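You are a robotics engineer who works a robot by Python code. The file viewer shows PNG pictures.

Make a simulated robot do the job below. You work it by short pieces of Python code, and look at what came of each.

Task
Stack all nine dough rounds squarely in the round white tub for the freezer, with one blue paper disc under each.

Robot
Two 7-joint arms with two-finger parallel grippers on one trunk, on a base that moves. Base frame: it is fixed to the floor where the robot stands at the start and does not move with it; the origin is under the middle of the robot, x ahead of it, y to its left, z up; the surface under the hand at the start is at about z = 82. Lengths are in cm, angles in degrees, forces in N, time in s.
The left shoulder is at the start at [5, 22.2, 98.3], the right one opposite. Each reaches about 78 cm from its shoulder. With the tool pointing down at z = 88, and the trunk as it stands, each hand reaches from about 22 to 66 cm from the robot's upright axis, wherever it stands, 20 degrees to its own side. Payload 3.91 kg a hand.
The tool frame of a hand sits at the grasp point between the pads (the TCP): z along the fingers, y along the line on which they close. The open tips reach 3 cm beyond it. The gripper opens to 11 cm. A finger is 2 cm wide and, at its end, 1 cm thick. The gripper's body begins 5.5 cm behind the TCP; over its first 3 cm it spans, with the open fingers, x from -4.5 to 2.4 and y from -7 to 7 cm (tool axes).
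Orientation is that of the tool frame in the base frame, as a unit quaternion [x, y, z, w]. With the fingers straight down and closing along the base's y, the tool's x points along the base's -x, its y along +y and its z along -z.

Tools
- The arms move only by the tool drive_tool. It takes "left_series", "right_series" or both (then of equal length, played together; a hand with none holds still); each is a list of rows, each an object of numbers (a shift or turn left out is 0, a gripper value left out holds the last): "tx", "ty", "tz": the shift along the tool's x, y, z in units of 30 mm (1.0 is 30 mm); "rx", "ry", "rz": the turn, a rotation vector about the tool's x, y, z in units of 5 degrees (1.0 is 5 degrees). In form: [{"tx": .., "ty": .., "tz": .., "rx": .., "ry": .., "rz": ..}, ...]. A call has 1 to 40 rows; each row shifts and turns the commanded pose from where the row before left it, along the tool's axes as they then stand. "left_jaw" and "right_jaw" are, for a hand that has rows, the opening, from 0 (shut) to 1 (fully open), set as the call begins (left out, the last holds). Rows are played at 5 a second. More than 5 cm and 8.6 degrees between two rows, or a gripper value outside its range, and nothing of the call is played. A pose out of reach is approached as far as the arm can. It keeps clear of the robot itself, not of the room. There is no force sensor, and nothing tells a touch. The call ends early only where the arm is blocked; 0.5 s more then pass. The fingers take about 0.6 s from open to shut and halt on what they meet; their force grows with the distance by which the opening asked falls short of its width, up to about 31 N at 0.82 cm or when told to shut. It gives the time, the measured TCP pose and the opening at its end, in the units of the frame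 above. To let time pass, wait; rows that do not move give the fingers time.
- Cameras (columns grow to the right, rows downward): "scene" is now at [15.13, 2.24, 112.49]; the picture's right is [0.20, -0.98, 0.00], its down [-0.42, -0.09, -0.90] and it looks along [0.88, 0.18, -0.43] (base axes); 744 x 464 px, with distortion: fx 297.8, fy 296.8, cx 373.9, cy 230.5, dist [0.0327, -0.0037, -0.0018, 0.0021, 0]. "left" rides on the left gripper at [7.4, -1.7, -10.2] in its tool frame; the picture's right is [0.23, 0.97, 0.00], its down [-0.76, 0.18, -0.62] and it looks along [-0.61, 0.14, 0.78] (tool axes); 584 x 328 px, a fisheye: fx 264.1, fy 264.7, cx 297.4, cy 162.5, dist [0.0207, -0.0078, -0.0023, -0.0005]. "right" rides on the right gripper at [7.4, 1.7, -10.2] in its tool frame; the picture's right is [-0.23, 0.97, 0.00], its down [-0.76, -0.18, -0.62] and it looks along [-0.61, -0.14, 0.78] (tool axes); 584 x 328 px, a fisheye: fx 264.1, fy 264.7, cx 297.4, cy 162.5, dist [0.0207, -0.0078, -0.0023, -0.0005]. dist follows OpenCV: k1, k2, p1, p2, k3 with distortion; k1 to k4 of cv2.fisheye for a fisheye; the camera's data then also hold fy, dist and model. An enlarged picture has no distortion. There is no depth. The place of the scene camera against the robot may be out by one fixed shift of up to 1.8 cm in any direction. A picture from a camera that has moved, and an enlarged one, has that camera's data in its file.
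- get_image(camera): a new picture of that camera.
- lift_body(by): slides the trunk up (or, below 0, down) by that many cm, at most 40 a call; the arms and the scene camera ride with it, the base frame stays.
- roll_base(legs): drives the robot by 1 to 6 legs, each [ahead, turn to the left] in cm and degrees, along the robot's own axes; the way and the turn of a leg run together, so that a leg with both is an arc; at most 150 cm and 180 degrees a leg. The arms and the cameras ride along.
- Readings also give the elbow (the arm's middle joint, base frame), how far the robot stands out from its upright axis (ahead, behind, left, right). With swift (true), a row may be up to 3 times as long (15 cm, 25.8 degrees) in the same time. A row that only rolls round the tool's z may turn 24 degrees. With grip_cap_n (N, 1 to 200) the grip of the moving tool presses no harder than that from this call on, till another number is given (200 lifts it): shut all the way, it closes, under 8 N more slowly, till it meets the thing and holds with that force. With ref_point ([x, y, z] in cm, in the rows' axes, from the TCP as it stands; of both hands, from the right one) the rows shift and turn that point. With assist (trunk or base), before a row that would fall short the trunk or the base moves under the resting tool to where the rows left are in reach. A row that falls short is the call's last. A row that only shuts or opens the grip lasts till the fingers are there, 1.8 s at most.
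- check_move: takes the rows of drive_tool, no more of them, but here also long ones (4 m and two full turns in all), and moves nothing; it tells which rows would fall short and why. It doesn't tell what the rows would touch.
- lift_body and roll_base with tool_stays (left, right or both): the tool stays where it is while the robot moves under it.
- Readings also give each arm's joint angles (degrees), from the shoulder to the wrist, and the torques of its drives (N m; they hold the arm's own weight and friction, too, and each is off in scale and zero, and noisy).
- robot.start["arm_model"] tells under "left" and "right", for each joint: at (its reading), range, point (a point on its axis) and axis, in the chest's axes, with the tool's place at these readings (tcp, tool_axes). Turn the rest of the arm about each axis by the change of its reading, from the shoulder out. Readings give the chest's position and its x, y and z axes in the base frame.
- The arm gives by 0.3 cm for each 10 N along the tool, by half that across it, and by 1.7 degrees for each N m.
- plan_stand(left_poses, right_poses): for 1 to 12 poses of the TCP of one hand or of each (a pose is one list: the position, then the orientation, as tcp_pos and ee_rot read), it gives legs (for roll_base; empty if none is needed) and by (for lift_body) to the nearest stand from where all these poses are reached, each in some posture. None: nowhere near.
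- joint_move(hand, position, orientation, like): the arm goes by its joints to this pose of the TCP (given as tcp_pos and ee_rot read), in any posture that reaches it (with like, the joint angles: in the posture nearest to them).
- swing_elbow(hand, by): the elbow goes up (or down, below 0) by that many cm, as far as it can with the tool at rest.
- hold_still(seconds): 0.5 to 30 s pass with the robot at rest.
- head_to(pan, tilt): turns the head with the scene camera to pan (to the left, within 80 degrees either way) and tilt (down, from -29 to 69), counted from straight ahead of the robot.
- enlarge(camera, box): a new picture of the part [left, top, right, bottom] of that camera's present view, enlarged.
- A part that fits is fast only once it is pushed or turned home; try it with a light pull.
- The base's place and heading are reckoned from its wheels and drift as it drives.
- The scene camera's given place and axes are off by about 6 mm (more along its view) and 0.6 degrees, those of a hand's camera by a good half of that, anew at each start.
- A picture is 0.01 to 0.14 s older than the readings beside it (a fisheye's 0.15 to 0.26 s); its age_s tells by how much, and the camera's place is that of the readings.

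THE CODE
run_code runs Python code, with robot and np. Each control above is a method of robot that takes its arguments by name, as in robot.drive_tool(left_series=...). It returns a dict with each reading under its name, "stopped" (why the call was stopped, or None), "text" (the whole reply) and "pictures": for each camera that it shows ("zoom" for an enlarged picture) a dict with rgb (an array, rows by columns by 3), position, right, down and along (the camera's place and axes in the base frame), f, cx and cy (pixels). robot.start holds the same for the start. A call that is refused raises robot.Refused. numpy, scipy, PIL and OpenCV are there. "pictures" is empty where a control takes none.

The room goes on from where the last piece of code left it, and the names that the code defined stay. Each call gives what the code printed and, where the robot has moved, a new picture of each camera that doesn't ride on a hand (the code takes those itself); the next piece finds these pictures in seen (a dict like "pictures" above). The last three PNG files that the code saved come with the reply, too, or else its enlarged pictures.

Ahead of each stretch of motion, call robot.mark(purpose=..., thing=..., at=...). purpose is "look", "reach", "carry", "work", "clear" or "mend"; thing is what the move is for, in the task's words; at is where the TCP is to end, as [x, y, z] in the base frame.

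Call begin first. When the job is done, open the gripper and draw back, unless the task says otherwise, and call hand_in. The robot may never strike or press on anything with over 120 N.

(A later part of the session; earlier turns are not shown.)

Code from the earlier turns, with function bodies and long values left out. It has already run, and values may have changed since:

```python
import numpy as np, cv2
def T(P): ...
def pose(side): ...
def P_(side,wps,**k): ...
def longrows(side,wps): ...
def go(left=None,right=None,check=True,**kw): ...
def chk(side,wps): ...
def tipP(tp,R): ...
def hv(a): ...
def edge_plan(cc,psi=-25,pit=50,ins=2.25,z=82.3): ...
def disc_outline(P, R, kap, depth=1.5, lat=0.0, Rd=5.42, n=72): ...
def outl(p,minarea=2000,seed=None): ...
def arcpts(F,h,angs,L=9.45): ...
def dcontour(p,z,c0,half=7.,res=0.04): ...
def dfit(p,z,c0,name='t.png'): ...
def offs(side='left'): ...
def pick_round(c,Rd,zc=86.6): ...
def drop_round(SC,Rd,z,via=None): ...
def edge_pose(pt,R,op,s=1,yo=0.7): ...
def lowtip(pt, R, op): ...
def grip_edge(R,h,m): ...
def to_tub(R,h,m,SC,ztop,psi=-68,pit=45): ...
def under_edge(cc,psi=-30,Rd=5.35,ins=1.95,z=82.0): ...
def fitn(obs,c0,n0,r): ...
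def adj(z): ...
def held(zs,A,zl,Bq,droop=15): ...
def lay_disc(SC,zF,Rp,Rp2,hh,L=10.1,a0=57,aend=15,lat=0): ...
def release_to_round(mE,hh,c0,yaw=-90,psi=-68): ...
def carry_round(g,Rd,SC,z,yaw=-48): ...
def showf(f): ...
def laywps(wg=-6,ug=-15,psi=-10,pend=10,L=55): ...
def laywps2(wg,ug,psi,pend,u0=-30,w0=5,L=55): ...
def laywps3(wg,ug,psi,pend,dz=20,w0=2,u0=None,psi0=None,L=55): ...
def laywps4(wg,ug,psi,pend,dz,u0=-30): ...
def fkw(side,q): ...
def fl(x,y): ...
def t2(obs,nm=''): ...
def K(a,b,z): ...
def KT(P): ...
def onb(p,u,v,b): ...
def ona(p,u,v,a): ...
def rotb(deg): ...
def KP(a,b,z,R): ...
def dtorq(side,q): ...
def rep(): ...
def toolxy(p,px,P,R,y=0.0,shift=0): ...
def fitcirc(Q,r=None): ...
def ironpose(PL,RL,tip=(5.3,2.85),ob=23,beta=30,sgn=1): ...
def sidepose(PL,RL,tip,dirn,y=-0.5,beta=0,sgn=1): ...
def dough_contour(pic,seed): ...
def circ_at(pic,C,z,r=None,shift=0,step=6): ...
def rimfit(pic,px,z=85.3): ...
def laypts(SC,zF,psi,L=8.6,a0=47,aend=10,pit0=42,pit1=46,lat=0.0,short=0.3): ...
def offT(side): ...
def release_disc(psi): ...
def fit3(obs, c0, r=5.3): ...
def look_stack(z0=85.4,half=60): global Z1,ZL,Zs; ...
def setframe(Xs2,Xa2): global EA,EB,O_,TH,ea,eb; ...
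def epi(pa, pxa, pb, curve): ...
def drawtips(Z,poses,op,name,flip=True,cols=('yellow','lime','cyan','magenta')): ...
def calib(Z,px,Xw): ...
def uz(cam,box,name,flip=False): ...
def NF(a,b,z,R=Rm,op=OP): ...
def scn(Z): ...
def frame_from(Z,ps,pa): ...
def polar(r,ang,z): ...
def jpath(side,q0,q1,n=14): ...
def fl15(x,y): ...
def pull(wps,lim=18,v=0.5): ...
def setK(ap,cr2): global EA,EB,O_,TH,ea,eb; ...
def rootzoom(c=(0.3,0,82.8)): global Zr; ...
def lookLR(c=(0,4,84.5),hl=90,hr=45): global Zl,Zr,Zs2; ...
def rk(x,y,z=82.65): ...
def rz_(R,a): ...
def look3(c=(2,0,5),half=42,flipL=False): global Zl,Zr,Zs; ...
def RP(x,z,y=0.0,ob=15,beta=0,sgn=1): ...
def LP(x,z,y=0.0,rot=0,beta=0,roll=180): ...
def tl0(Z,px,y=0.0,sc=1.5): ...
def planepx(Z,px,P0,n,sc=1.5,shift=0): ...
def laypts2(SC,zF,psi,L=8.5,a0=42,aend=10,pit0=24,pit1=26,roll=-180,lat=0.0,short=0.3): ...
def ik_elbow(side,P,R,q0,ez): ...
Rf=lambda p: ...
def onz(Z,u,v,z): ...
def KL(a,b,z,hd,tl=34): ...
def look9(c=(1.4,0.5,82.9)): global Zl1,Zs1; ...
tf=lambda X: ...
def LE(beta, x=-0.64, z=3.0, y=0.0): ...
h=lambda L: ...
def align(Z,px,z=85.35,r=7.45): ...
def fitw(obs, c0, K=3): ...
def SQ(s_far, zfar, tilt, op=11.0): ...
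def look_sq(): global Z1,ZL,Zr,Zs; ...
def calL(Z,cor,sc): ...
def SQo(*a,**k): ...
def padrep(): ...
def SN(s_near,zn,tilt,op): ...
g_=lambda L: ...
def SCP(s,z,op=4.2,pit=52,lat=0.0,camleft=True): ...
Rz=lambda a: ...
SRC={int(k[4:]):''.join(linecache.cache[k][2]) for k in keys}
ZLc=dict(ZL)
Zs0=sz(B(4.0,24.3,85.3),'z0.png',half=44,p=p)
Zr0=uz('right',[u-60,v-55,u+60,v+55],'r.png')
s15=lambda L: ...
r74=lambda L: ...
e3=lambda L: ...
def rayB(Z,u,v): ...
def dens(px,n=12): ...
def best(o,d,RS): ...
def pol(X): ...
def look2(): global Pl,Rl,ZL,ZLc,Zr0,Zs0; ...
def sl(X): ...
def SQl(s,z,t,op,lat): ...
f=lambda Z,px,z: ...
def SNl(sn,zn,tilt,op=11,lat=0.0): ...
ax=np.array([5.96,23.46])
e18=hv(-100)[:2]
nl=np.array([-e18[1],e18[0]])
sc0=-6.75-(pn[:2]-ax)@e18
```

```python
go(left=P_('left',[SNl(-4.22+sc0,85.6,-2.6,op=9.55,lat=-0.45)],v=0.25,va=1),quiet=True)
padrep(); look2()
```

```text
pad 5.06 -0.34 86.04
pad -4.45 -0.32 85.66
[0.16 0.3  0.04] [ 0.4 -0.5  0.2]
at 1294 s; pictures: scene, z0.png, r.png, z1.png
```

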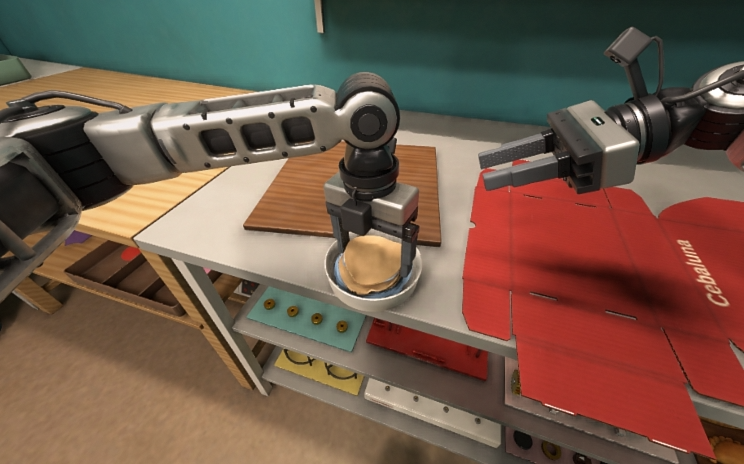

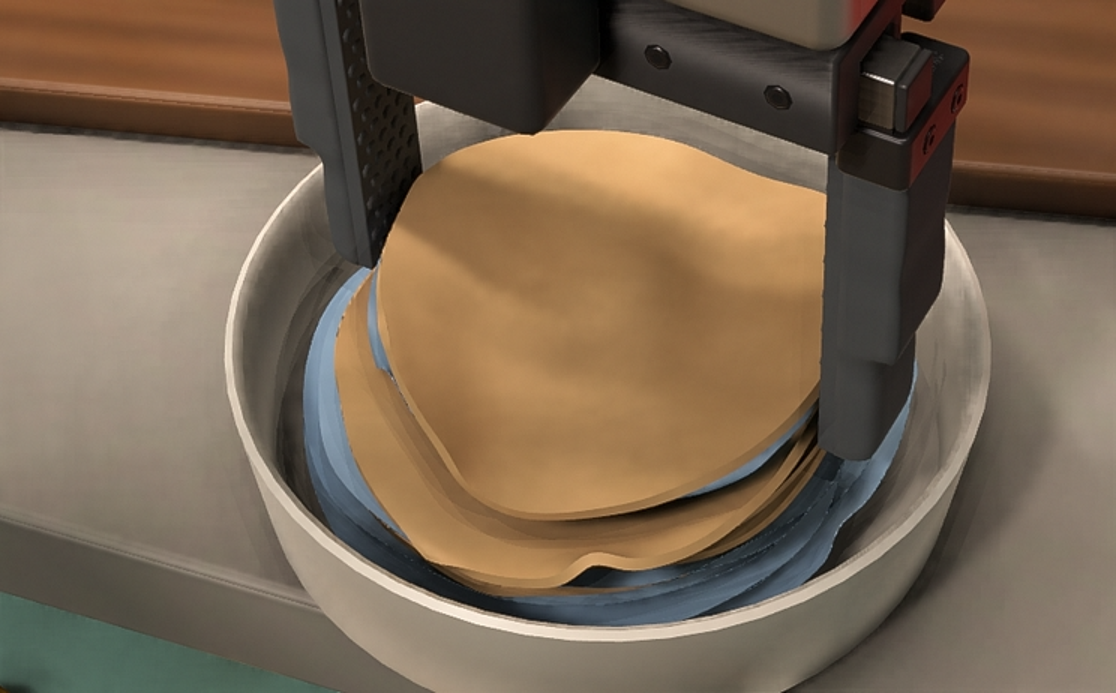

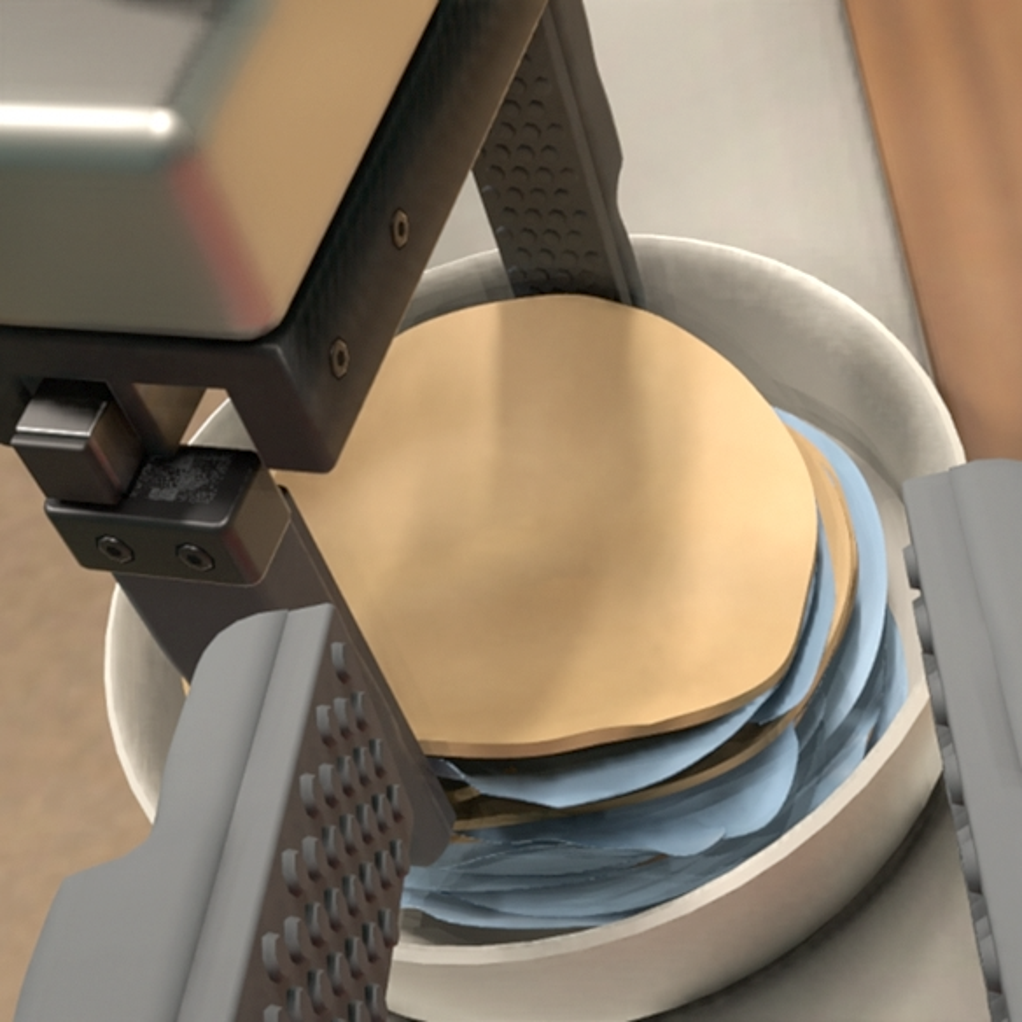

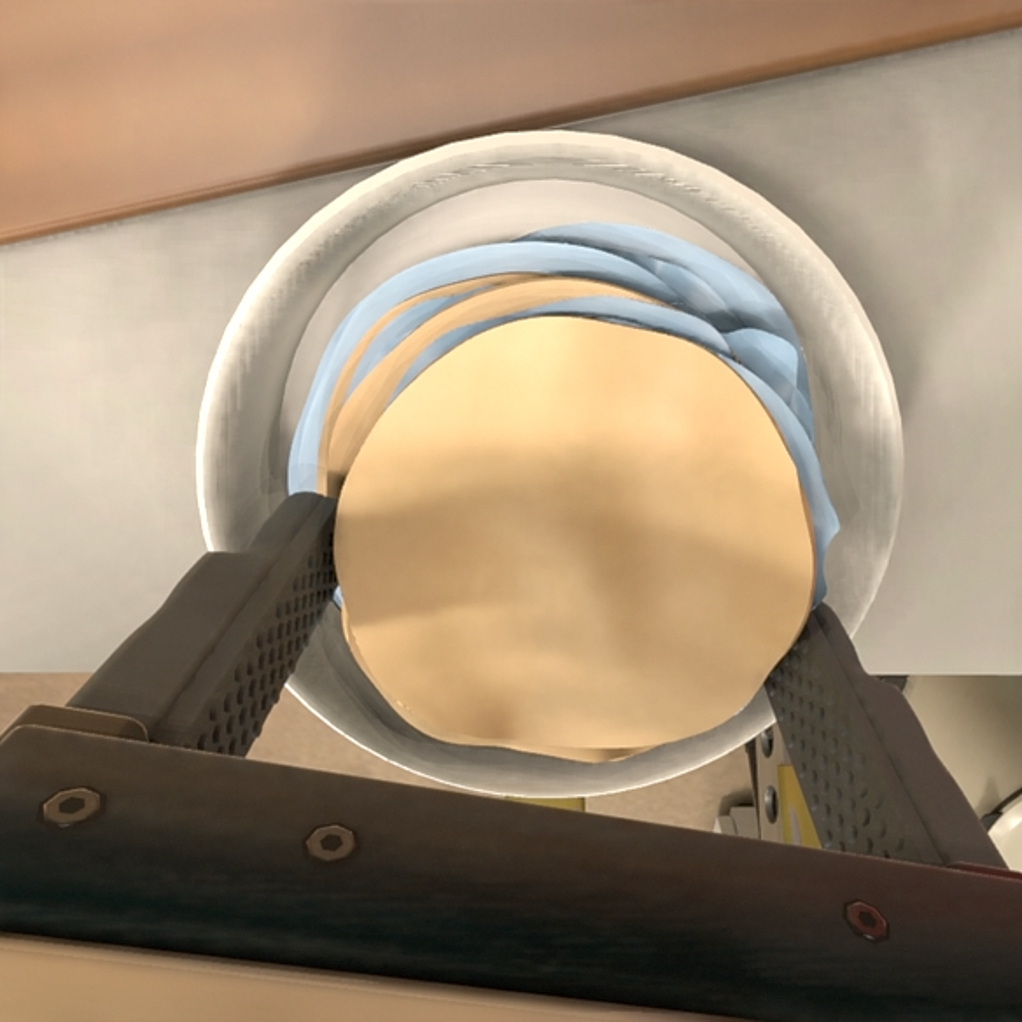

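```python
go(left=P_('left',[SNl(-4.25+sc0,85.5,-2.6,op=9.55,lat=0.25)],v=0.25,va=1),quiet=True)
padrep(); look2()
```

```text
pad 5.08 0.19 85.77
pad -4.43 0.21 85.39
[-0.01  0.28 -0.13] [-1.   0.4  1. ]
at 1296 s; pictures: scene, z0.png, r.png, z1.png
```

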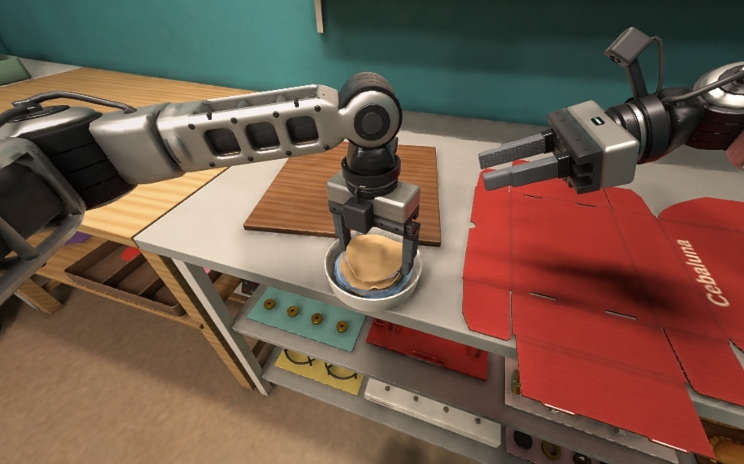

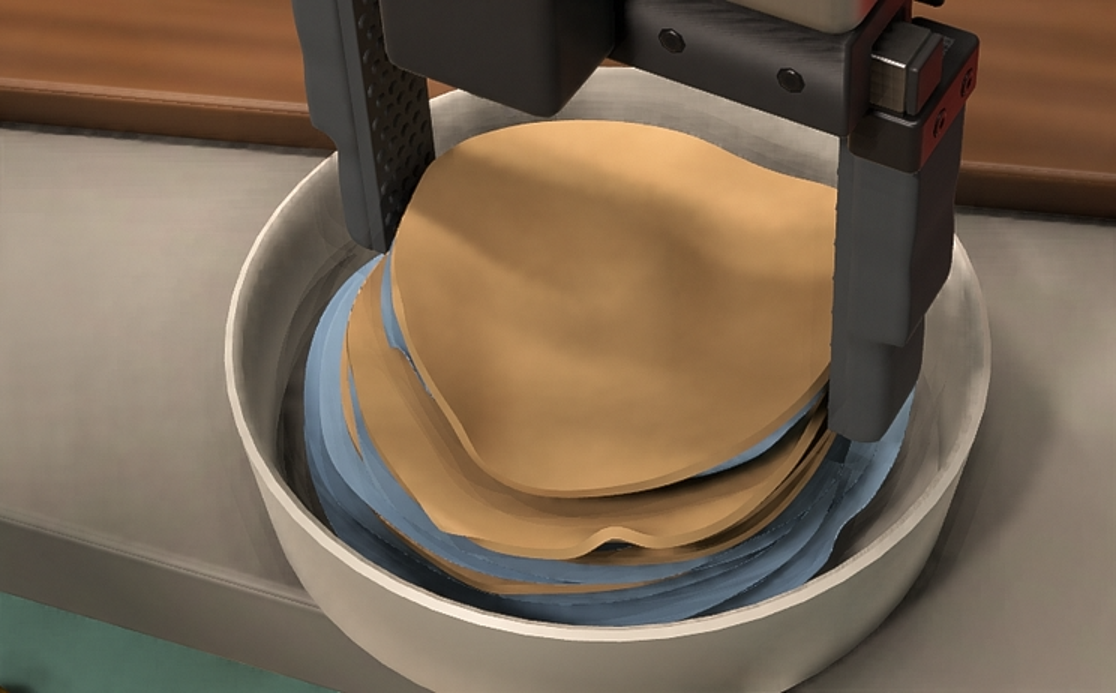

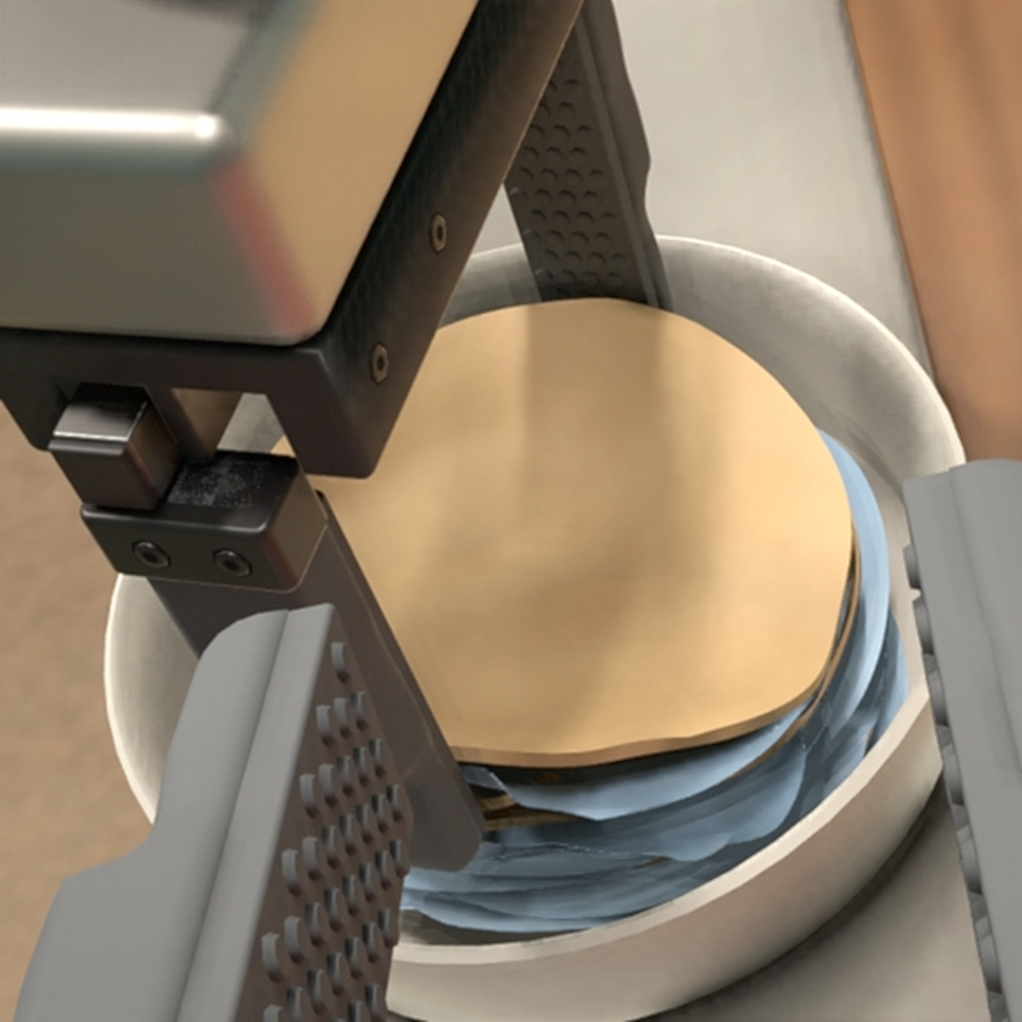

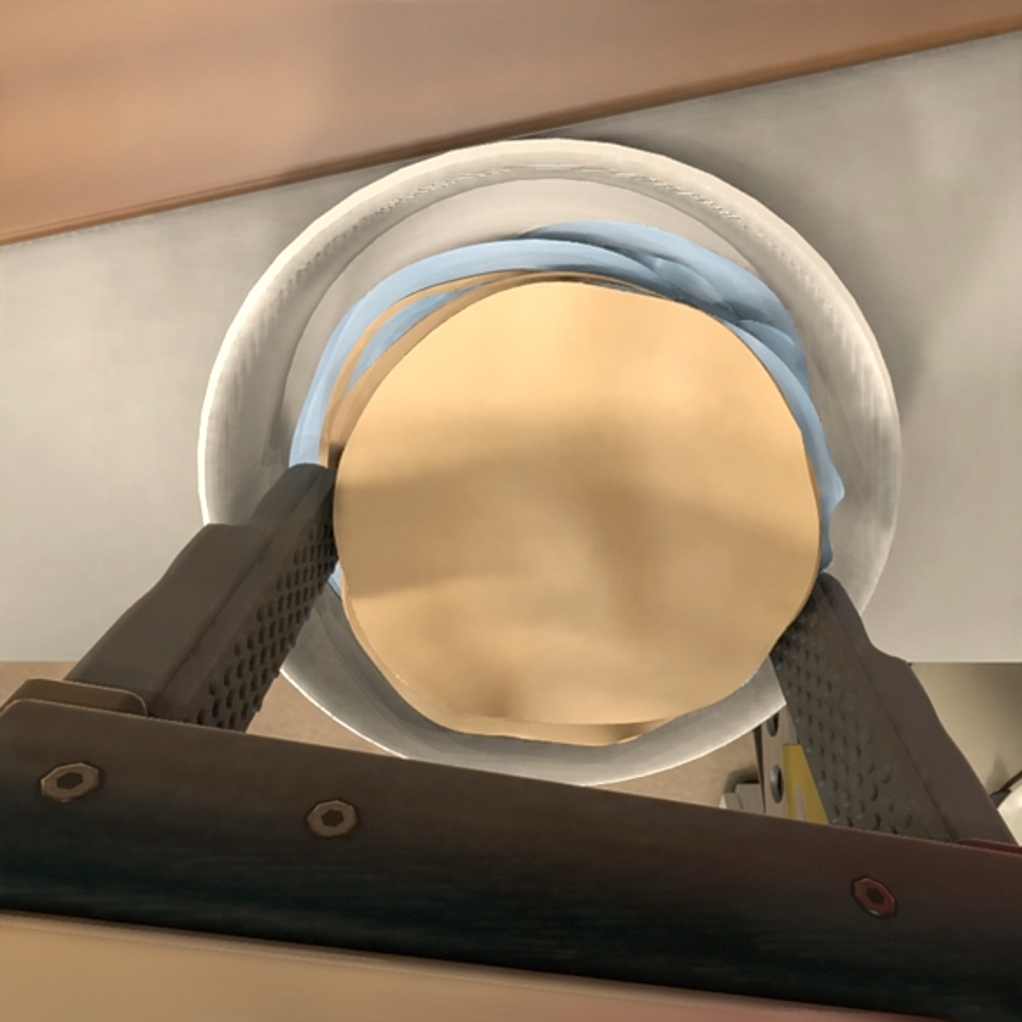

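```python
rl15=r74([(197,470),(208,385),(245,298),(310,222),(400,168),(490,143),(560,138),(650,154),(740,200),(820,275),(880,375),(901,470),(890,545),(862,610),(770,718),(670,768),(570,785),(420,760),(340,718),(285,670)])
c_=fitcirc(np.array([onz(ZLc,u,v,85.35)[:2] for u,v in rl15]))[0]; print(c_); TC=c_[:2].copy()
rs=s15([(224,358),(239,275),(280,205),(600,67),(700,77),(965,260),(991,360),(974,445),(916,530),(826,591),(728,626),(598,642),(488,629),(388,591),(300,528),(242,443)])
RR_=r74([(104,690),(114,750),(150,815),(112,600),(480,254),(680,238),(780,262),(860,305),(930,380),(960,450),(922,708),(855,795),(765,865),(655,925),(535,958),(420,963)])
As=align(Zs0,rs,z=85.35,r=7.38); Al=align(ZLc,rl15,z=85.35,r=7.38); Ar=align(Zr0,RR_,z=85.35,r=7.38)
r8l=r74([(345,620),(368,670),(410,715),(450,735),(520,738),(570,744),(610,745),(650,732),(680,710)])
r8s=s15([(380,262),(355,305),(347,345),(360,405),(390,465),(420,505),(445,533),(500,548),(560,551),(590,540),(610,528),(650,539),(700,530),(745,497),(790,455),(820,405)])
RS=[rayB(As,*p) for p in dens(r8s)]
for p_ in r8l: dist,X=best(*rayB(Al,*p_),RS); print(round(dist,2),[float(x) for x in pol(X)])
f8=fitw([(Al,r8l),(As,r8s)],[5.4,23.2,85.6],K=3); print('r8',f8[0][:4],f8[0][:2]-TC,f8[2])
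r9l=r74([(333,510),(345,440),(385,375),(450,315),(520,285),(580,282),(660,300),(730,335),(785,390),(812,470),(820,550),(800,615),(745,675),(670,712),(600,722),(510,720),(440,705),(390,670),(350,600)])
r9s=s15([(391,265),(402,215),(432,165),(490,132),(560,121),(650,125),(720,147),(780,176),(835,187),(825,375),(770,420),(700,463),(620,487),(550,490),(500,475),(460,420),(415,350)])
r9r=r74([(440,328),(510,306),(590,298),(660,307),(730,340),(790,395),(835,465),(852,530),(845,600),(825,660),(790,703),(720,728),(640,742),(550,753),(455,745)])
f9=fitw([(Ar,r9r),(Al,r9l),(As,r9s)],[6.2,23.2,86.2],K=3); print('r9',f9[0][:4],f9[0][:2]-TC,f9[2])
print([[float(x) for x in pol(X)] for X in f9[1]])
```

```text
[ 5.78 23.21  7.26]
[ 0.94 -0.48 -0.23] 0.05
[0.12 0.01 0.21] 0.06
[ 0.28 -0.23 -0.02] 0.03
0.1 [107.0, 4.97, 85.72]
0.0 [120.0, 4.92, 86.28]
0.02 [138.0, 5.24, 86.19]
0.01 [152.0, 5.5, 85.91]
0.02 [172.0, 5.69, 85.21]
0.03 [185.0, 5.65, 85.43]
0.01 [196.0, 5.51, 85.79]
0.0 [208.0, 5.53, 85.71]
0.02 [218.0, 5.37, 85.56]
r8 [ 5.   23.17 86.06  4.73] [-0.78 -0.04] 0.09
r9 [ 6.35 22.86 86.35  4.81] [ 0.57 -0.35] 0.09
[[357.0, 5.53, 85.2], [23.0, 5.26, 85.8], [52.0, 4.79, 86.5], [82.0, 4.34, 86.9], [116.0, 4.1, 86.8], [150.0, 4.23, 86.3], [184.0, 4.39, 85.9], [217.0, 4.63, 86.1], [248.0, 4.75, 87.0], [277.0, 5.04, 87.4], [304.0, 5.29, 86.6], [330.0, 5.58, 85.5]]
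at 1296 s; pictures: none, as the robot has not moved
```

```python
import time
print(len(SRC), max(SRC))
print(ax, e18, nl, sc0, TC)
print(T(pose('left')[0]))
```

```text
550 549
[ 5.96 23.46] [-0.17 -0.98] [ 0.98 -0.17] 0.09535689480284759 [ 5.78 23.21]
[ 6.11 23.23 88.58]
at 1296 s; pictures: none, as the robot has not moved
```

```python
for n in range(543,550):
    print('-----',n); print(SRC[n])
look2(); padrep()
```

```text
----- 543
for n in (48,49): print('#####',n); print(SRC[n][:1100])
for n in range(80,96):
    s=SRC.get(n,'')
    if re.search(r'hangext|go\(|roll_base',s): print('#####',n); print(s[:1100])
----- 544
c,C=chest(); print(T(c),STATE['stands out'],STATE['trunk travel left (down, up)'])
Rz=lambda a:Rot.from_euler('z',a,degrees=True).as_matrix()
ch0=(c,Rz(40)@C)
Pr,Rr=CMD['right']; Pr1=c+Rz(40)@(Pr-c); Rr1=Rz(40)@Rr; print('right rides to',T(Pr1))
q=np.array(STATE['left_joint angles'],float)
for a in (10,20,30,40): q,e,el=ik('left',*CMD['left'],q,(c,Rz(a)@C)); print(a,q.round(0),round(e,2),el.round(0))
ql=preview('left',path(*CMD['left'],[SQ(5.5,88,25,op=4.5),SQ(5.25,84.9,25,op=4.5)],v=2),q,ch0)
for cl_ in (True,False):
    tg=SCP(-7.0,88.0,camleft=cl_)
    mid=(B(-3,12,97),slerp(Rr1,tg[1],0.7))
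    pth=path(Pr1,Rr1,[mid,tg,SCP(-6.1,84.9,camleft=cl_),SCP(-4.9,85.3,camleft=cl_)],v=3,blend=2); print(cl_,len(pth)); preview('right',pth,STATE['right_joint angles'],ch0,every=4)
----- 545
for ez in (112,108,104):
    q,e,el=ik_elbow('left',*CMD['left'],[55,109,-47,135,104,-88,0],ez); print('start',ez,q.round(0),round(e,2),el.round(0))
    for a in (10,20,30,40): q,e,el=ik('left',*CMD['left'],q,(c,Rz(a)@C))
    print(' turned',q.round(0),round(e,2),el.round(0))
    ql=preview('left',path(*CMD['left'],[SQ(5.5,88,25,op=4.5),SQ(5.25,84.9,25,op=4.5)],v=2),q,ch0,every=6)
----- 546
robot.mark(purpose='mend',thing='dough round (square the eighth)',at=SQ(5.25,84.9,25,op=4.5)[0].tolist())
go(left=P_('left',[SQ(5.4,90.0,22,op=4.5)],v=2),lj=4.5)
dz=109.5-STATE['left_elbow'][2]
r=upd(robot.swing_elbow(hand='left',by=round(dz,1))); print(STATE['left_joint angles'],T(np.array(STATE['left_elbow'])).round(1))
q=np.array(STATE['left_joint angles'],float); c,C=chest()
for a in (10,20,30,40): q,e,el=ik('left',*CMD['left'],q,(c,Rz(a)@C))
print(q.round(0),e)
if q[0]>40 and e<0.1:
    r=upd(robot.roll_base(legs=[[0,40]],tool_stays='left')); print(r['stopped'],STATE['robot x, y, heading']); 
    for s in CMD: CMD[s]=pose(s)
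    r=upd(robot.head_to(pan=18,tilt=42)); show(r); print(T(chest()[0]))
----- 547
L=img('left'); u,v=proj(L,B(5.5,24.3,85.5))[0]; ZL=uz('left',[max(u-120,0),max(v-100,0),u+120,v+130],'z1.png'); Image.open('z1.png').resize((1022,1022),Image.BICUBIC).save('z1.png')
Z1=sz(B(5.5,24.3,86),'z0.png',half=44)
print(chk('left',P_('left',[SQ(5.5,86.5,25,op=4.5),SQ(5.25,84.9,25,op=4.5)])))
tg=SCP(-7.3,88.3); mid=(B(-3,12,97),slerp(CMD['right'][1],tg[1],0.7))
print(chk('right',P_('right',[mid,tg,SCP(-6.1,84.9),SCP(-4.9,85.3)],v=3,blend=2)))
----- 548
import inspect, time
print(time.strftime('%H:%M:%S', time.gmtime()))
print(max(SRC.keys()) if 'SRC' in globals() else None)
ks=sorted(SRC.keys())
for k in ks[-8:]:
    print('-----',k); print(SRC[k][:3000])

----- 549
import linecache,re
keys=sorted([k for k in linecache.cache if re.fullmatch(r'code\d+',k)],key=lambda k:int(k[4:])); print(len(keys),keys[-1])
SRC={int(k[4:]):''.join(linecache.cache[k][2]) for k in keys}
for k in sorted(SRC)[-9:-1]:
    if k>538: print('-----',k); print(SRC[k][:2500])
for f in ['SQ','SQo','padrep','look_sq','look_stack','onz','align','fitw','calL','fitcirc','fit3','go','_go','P_','path','chk','ori','hor','gR','rimpt','uz','sz','bp','proj','ray','tri','img','upd','pose','preview']:
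    try: print(inspect.getsource(globals()[f]))
    except Exception as e: print(f,'ERR',e)

pad 5.08 0.19 85.77
pad -4.43 0.21 85.39
[-0.01  0.28 -0.13] [-1.   0.4  1. ]
at 1296 s; pictures: z0.png, r.png, z1.png
```

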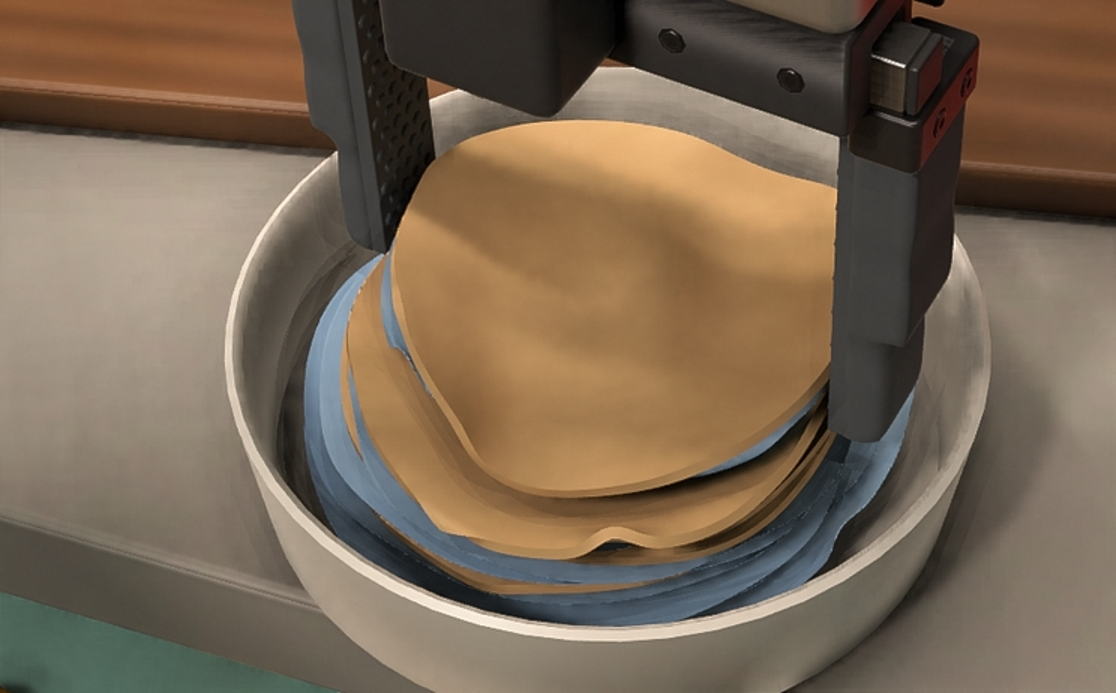

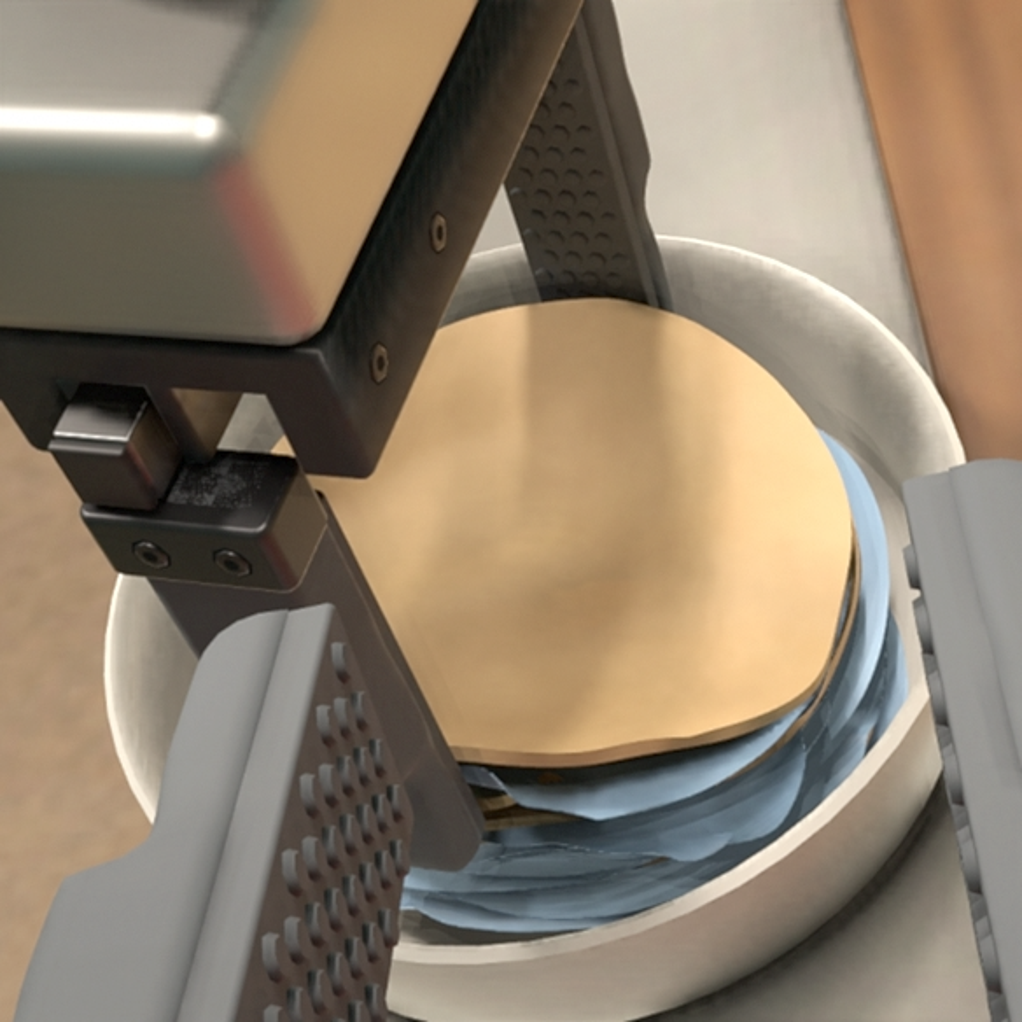

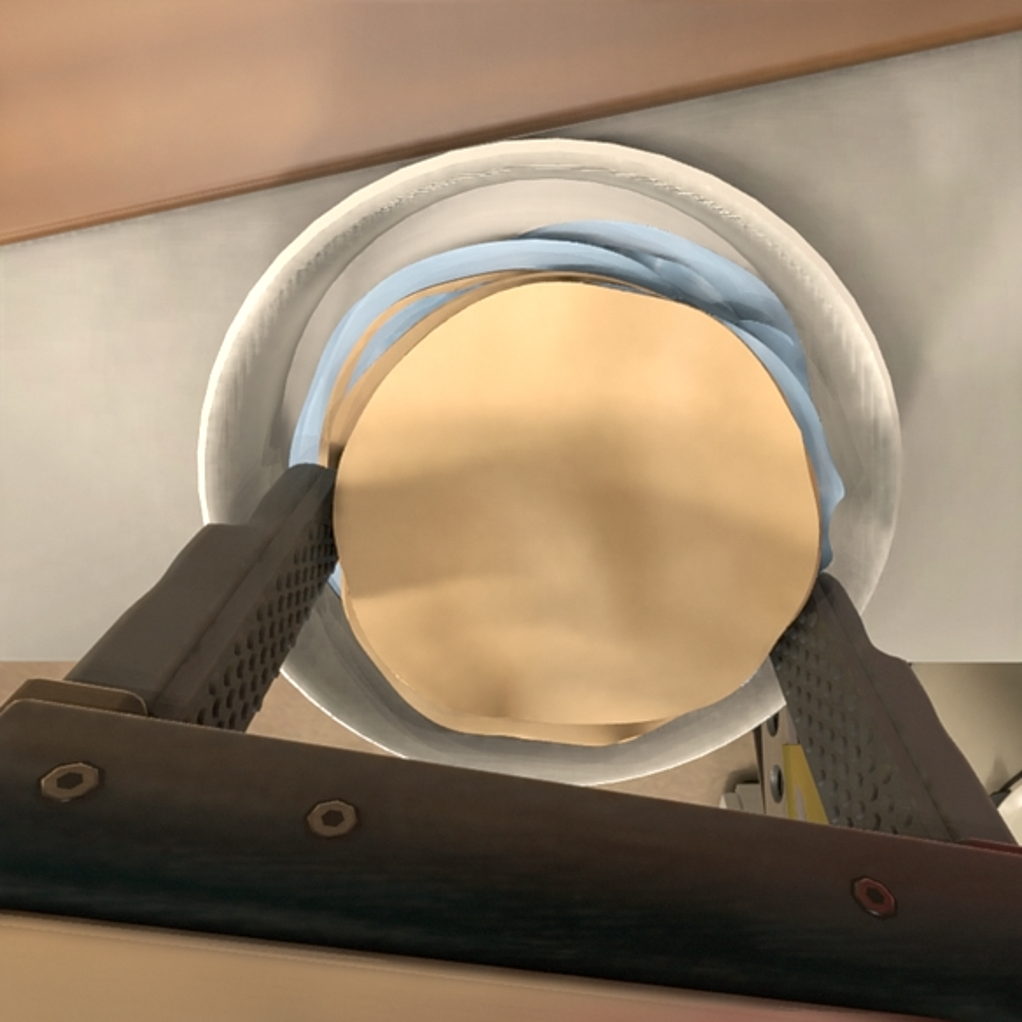

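```python
import linecache,re
keys=sorted([k for k in linecache.cache if re.fullmatch(r'code\d+',k)],key=lambda k:int(k[4:]))
SRC={int(k[4:]):''.join(linecache.cache[k][2]) for k in keys}
robot.mark(purpose='mend',thing='dough rounds (square the top two)',at=SNl(-4.5+sc0,85.25,-1.8,op=9.55,lat=0.6)[0].tolist())
go(left=P_('left',[SNl(-4.45+sc0,85.5,-2.6,op=9.55,lat=0.6),SNl(-4.5+sc0,85.25,-1.8,op=9.55,lat=0.62)],v=0.25,va=1,blend=0.1),quiet=True)
padrep(); look2()
```

```text
pad 5.0 0.58 85.52
pad -4.55 0.62 85.2
[ 0.01  0.15 -0.04] [-0.9 -0.5  0.8]
at 1297 s; pictures: scene, z0.png, r.png, z1.png
```

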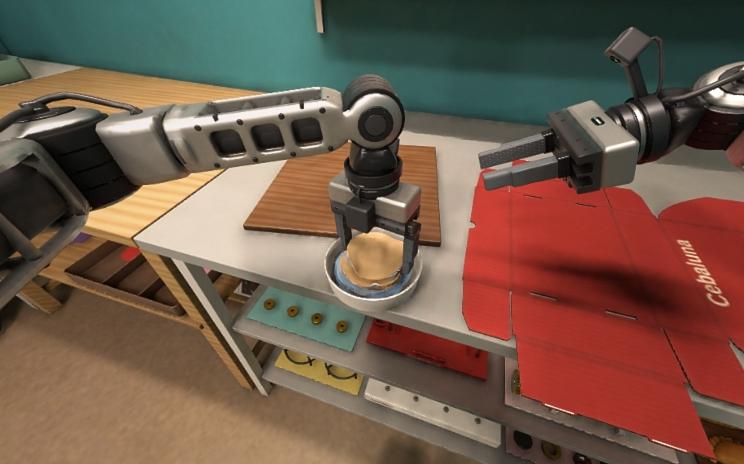

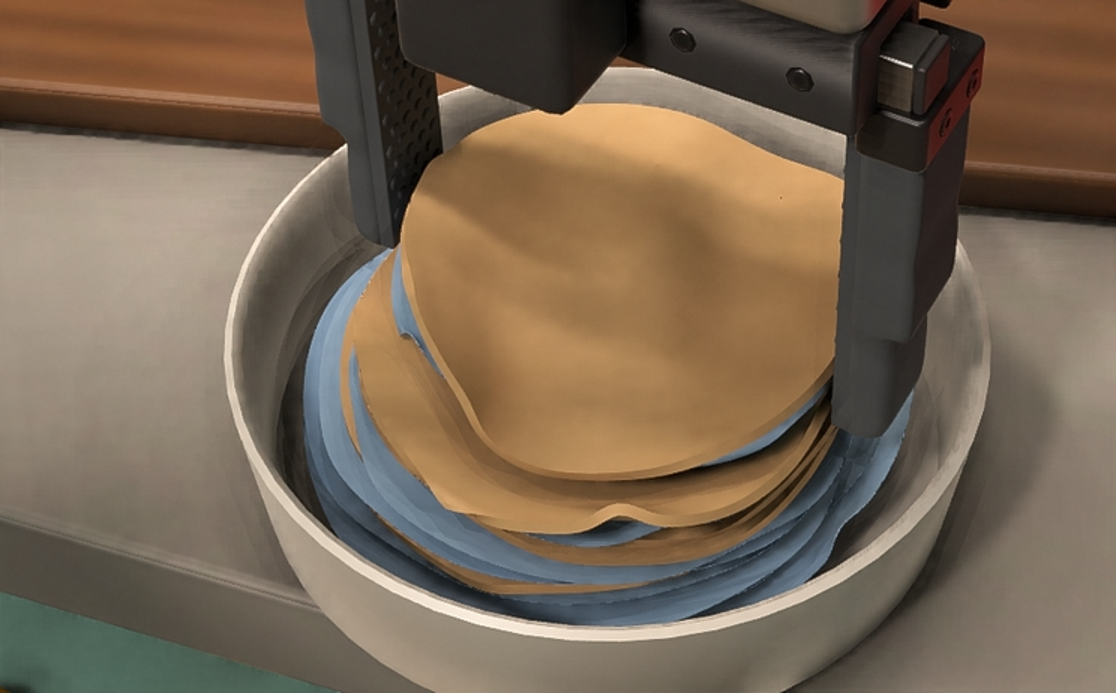

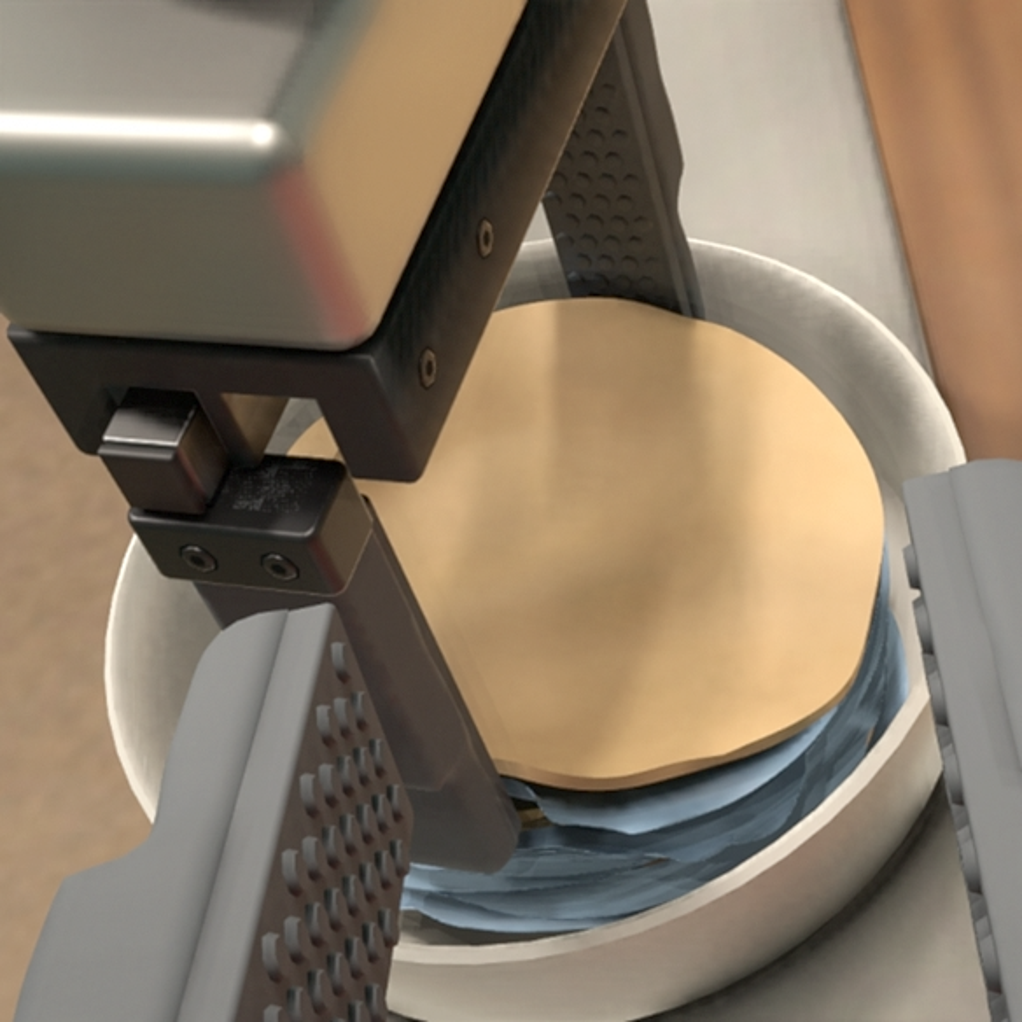

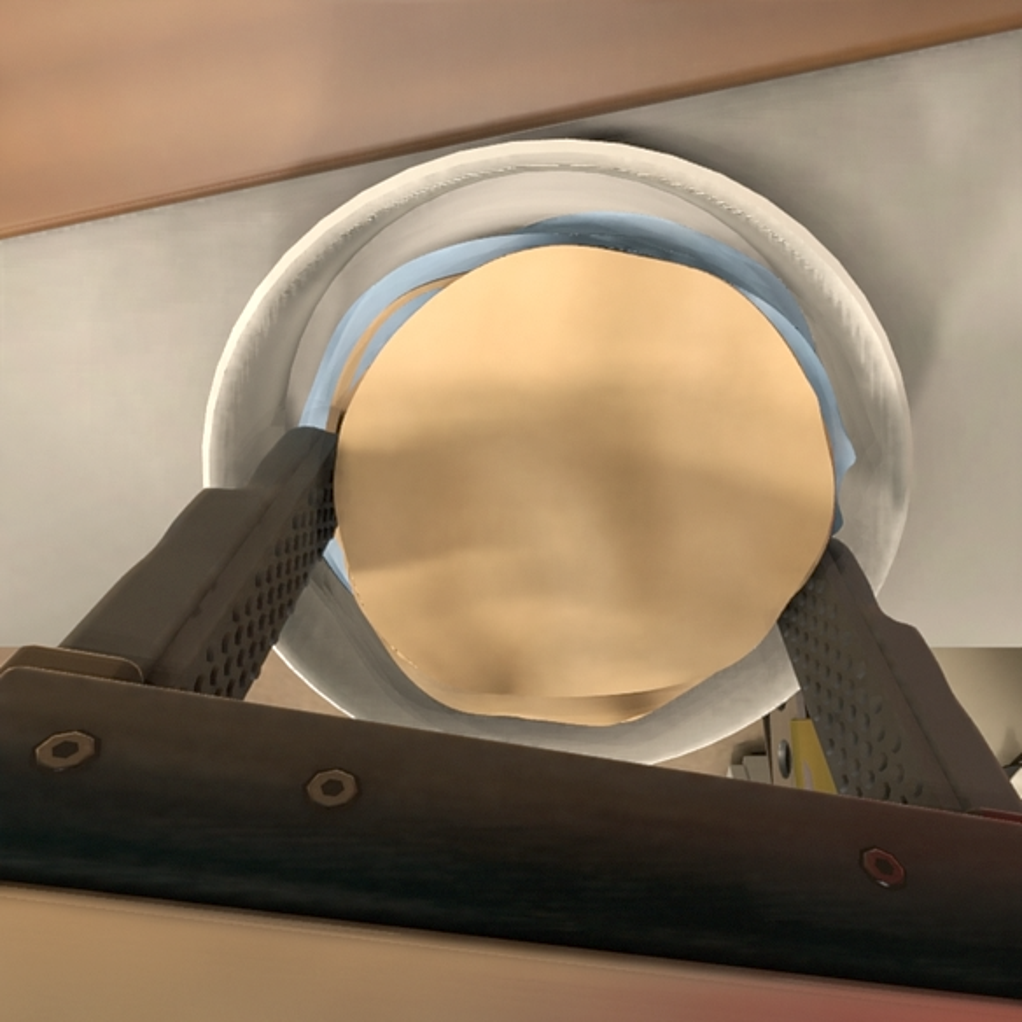

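```python
robot.mark(purpose='clear',thing='dough rounds (top two)',at=SNl(-5.3+sc0,88.0,-1.0,op=11,lat=0.6)[0].tolist())
go(left=[SNl(-5.32+sc0,85.25,-1.8,op=11,lat=0.6)]*2,lj=11,quiet=True)
padrep()
go(left=P_('left',[SNl(-5.32+sc0,87.9,-1.0,op=11,lat=0.5)],v=1.0),quiet=True)
padrep(); look2()
```

```text
pad 5.59 0.49 85.58
pad -5.41 0.54 85.2
[-0.05  0.2  -0.03] [-0.  -0.7  0.7]
pad 5.53 0.61 88.22
pad -5.46 0.57 87.96
[0.13 0.24 0.09] [-1.4 -0.1  0.9]
at 1299 s; pictures: scene, z0.png, r.png, z1.png
```

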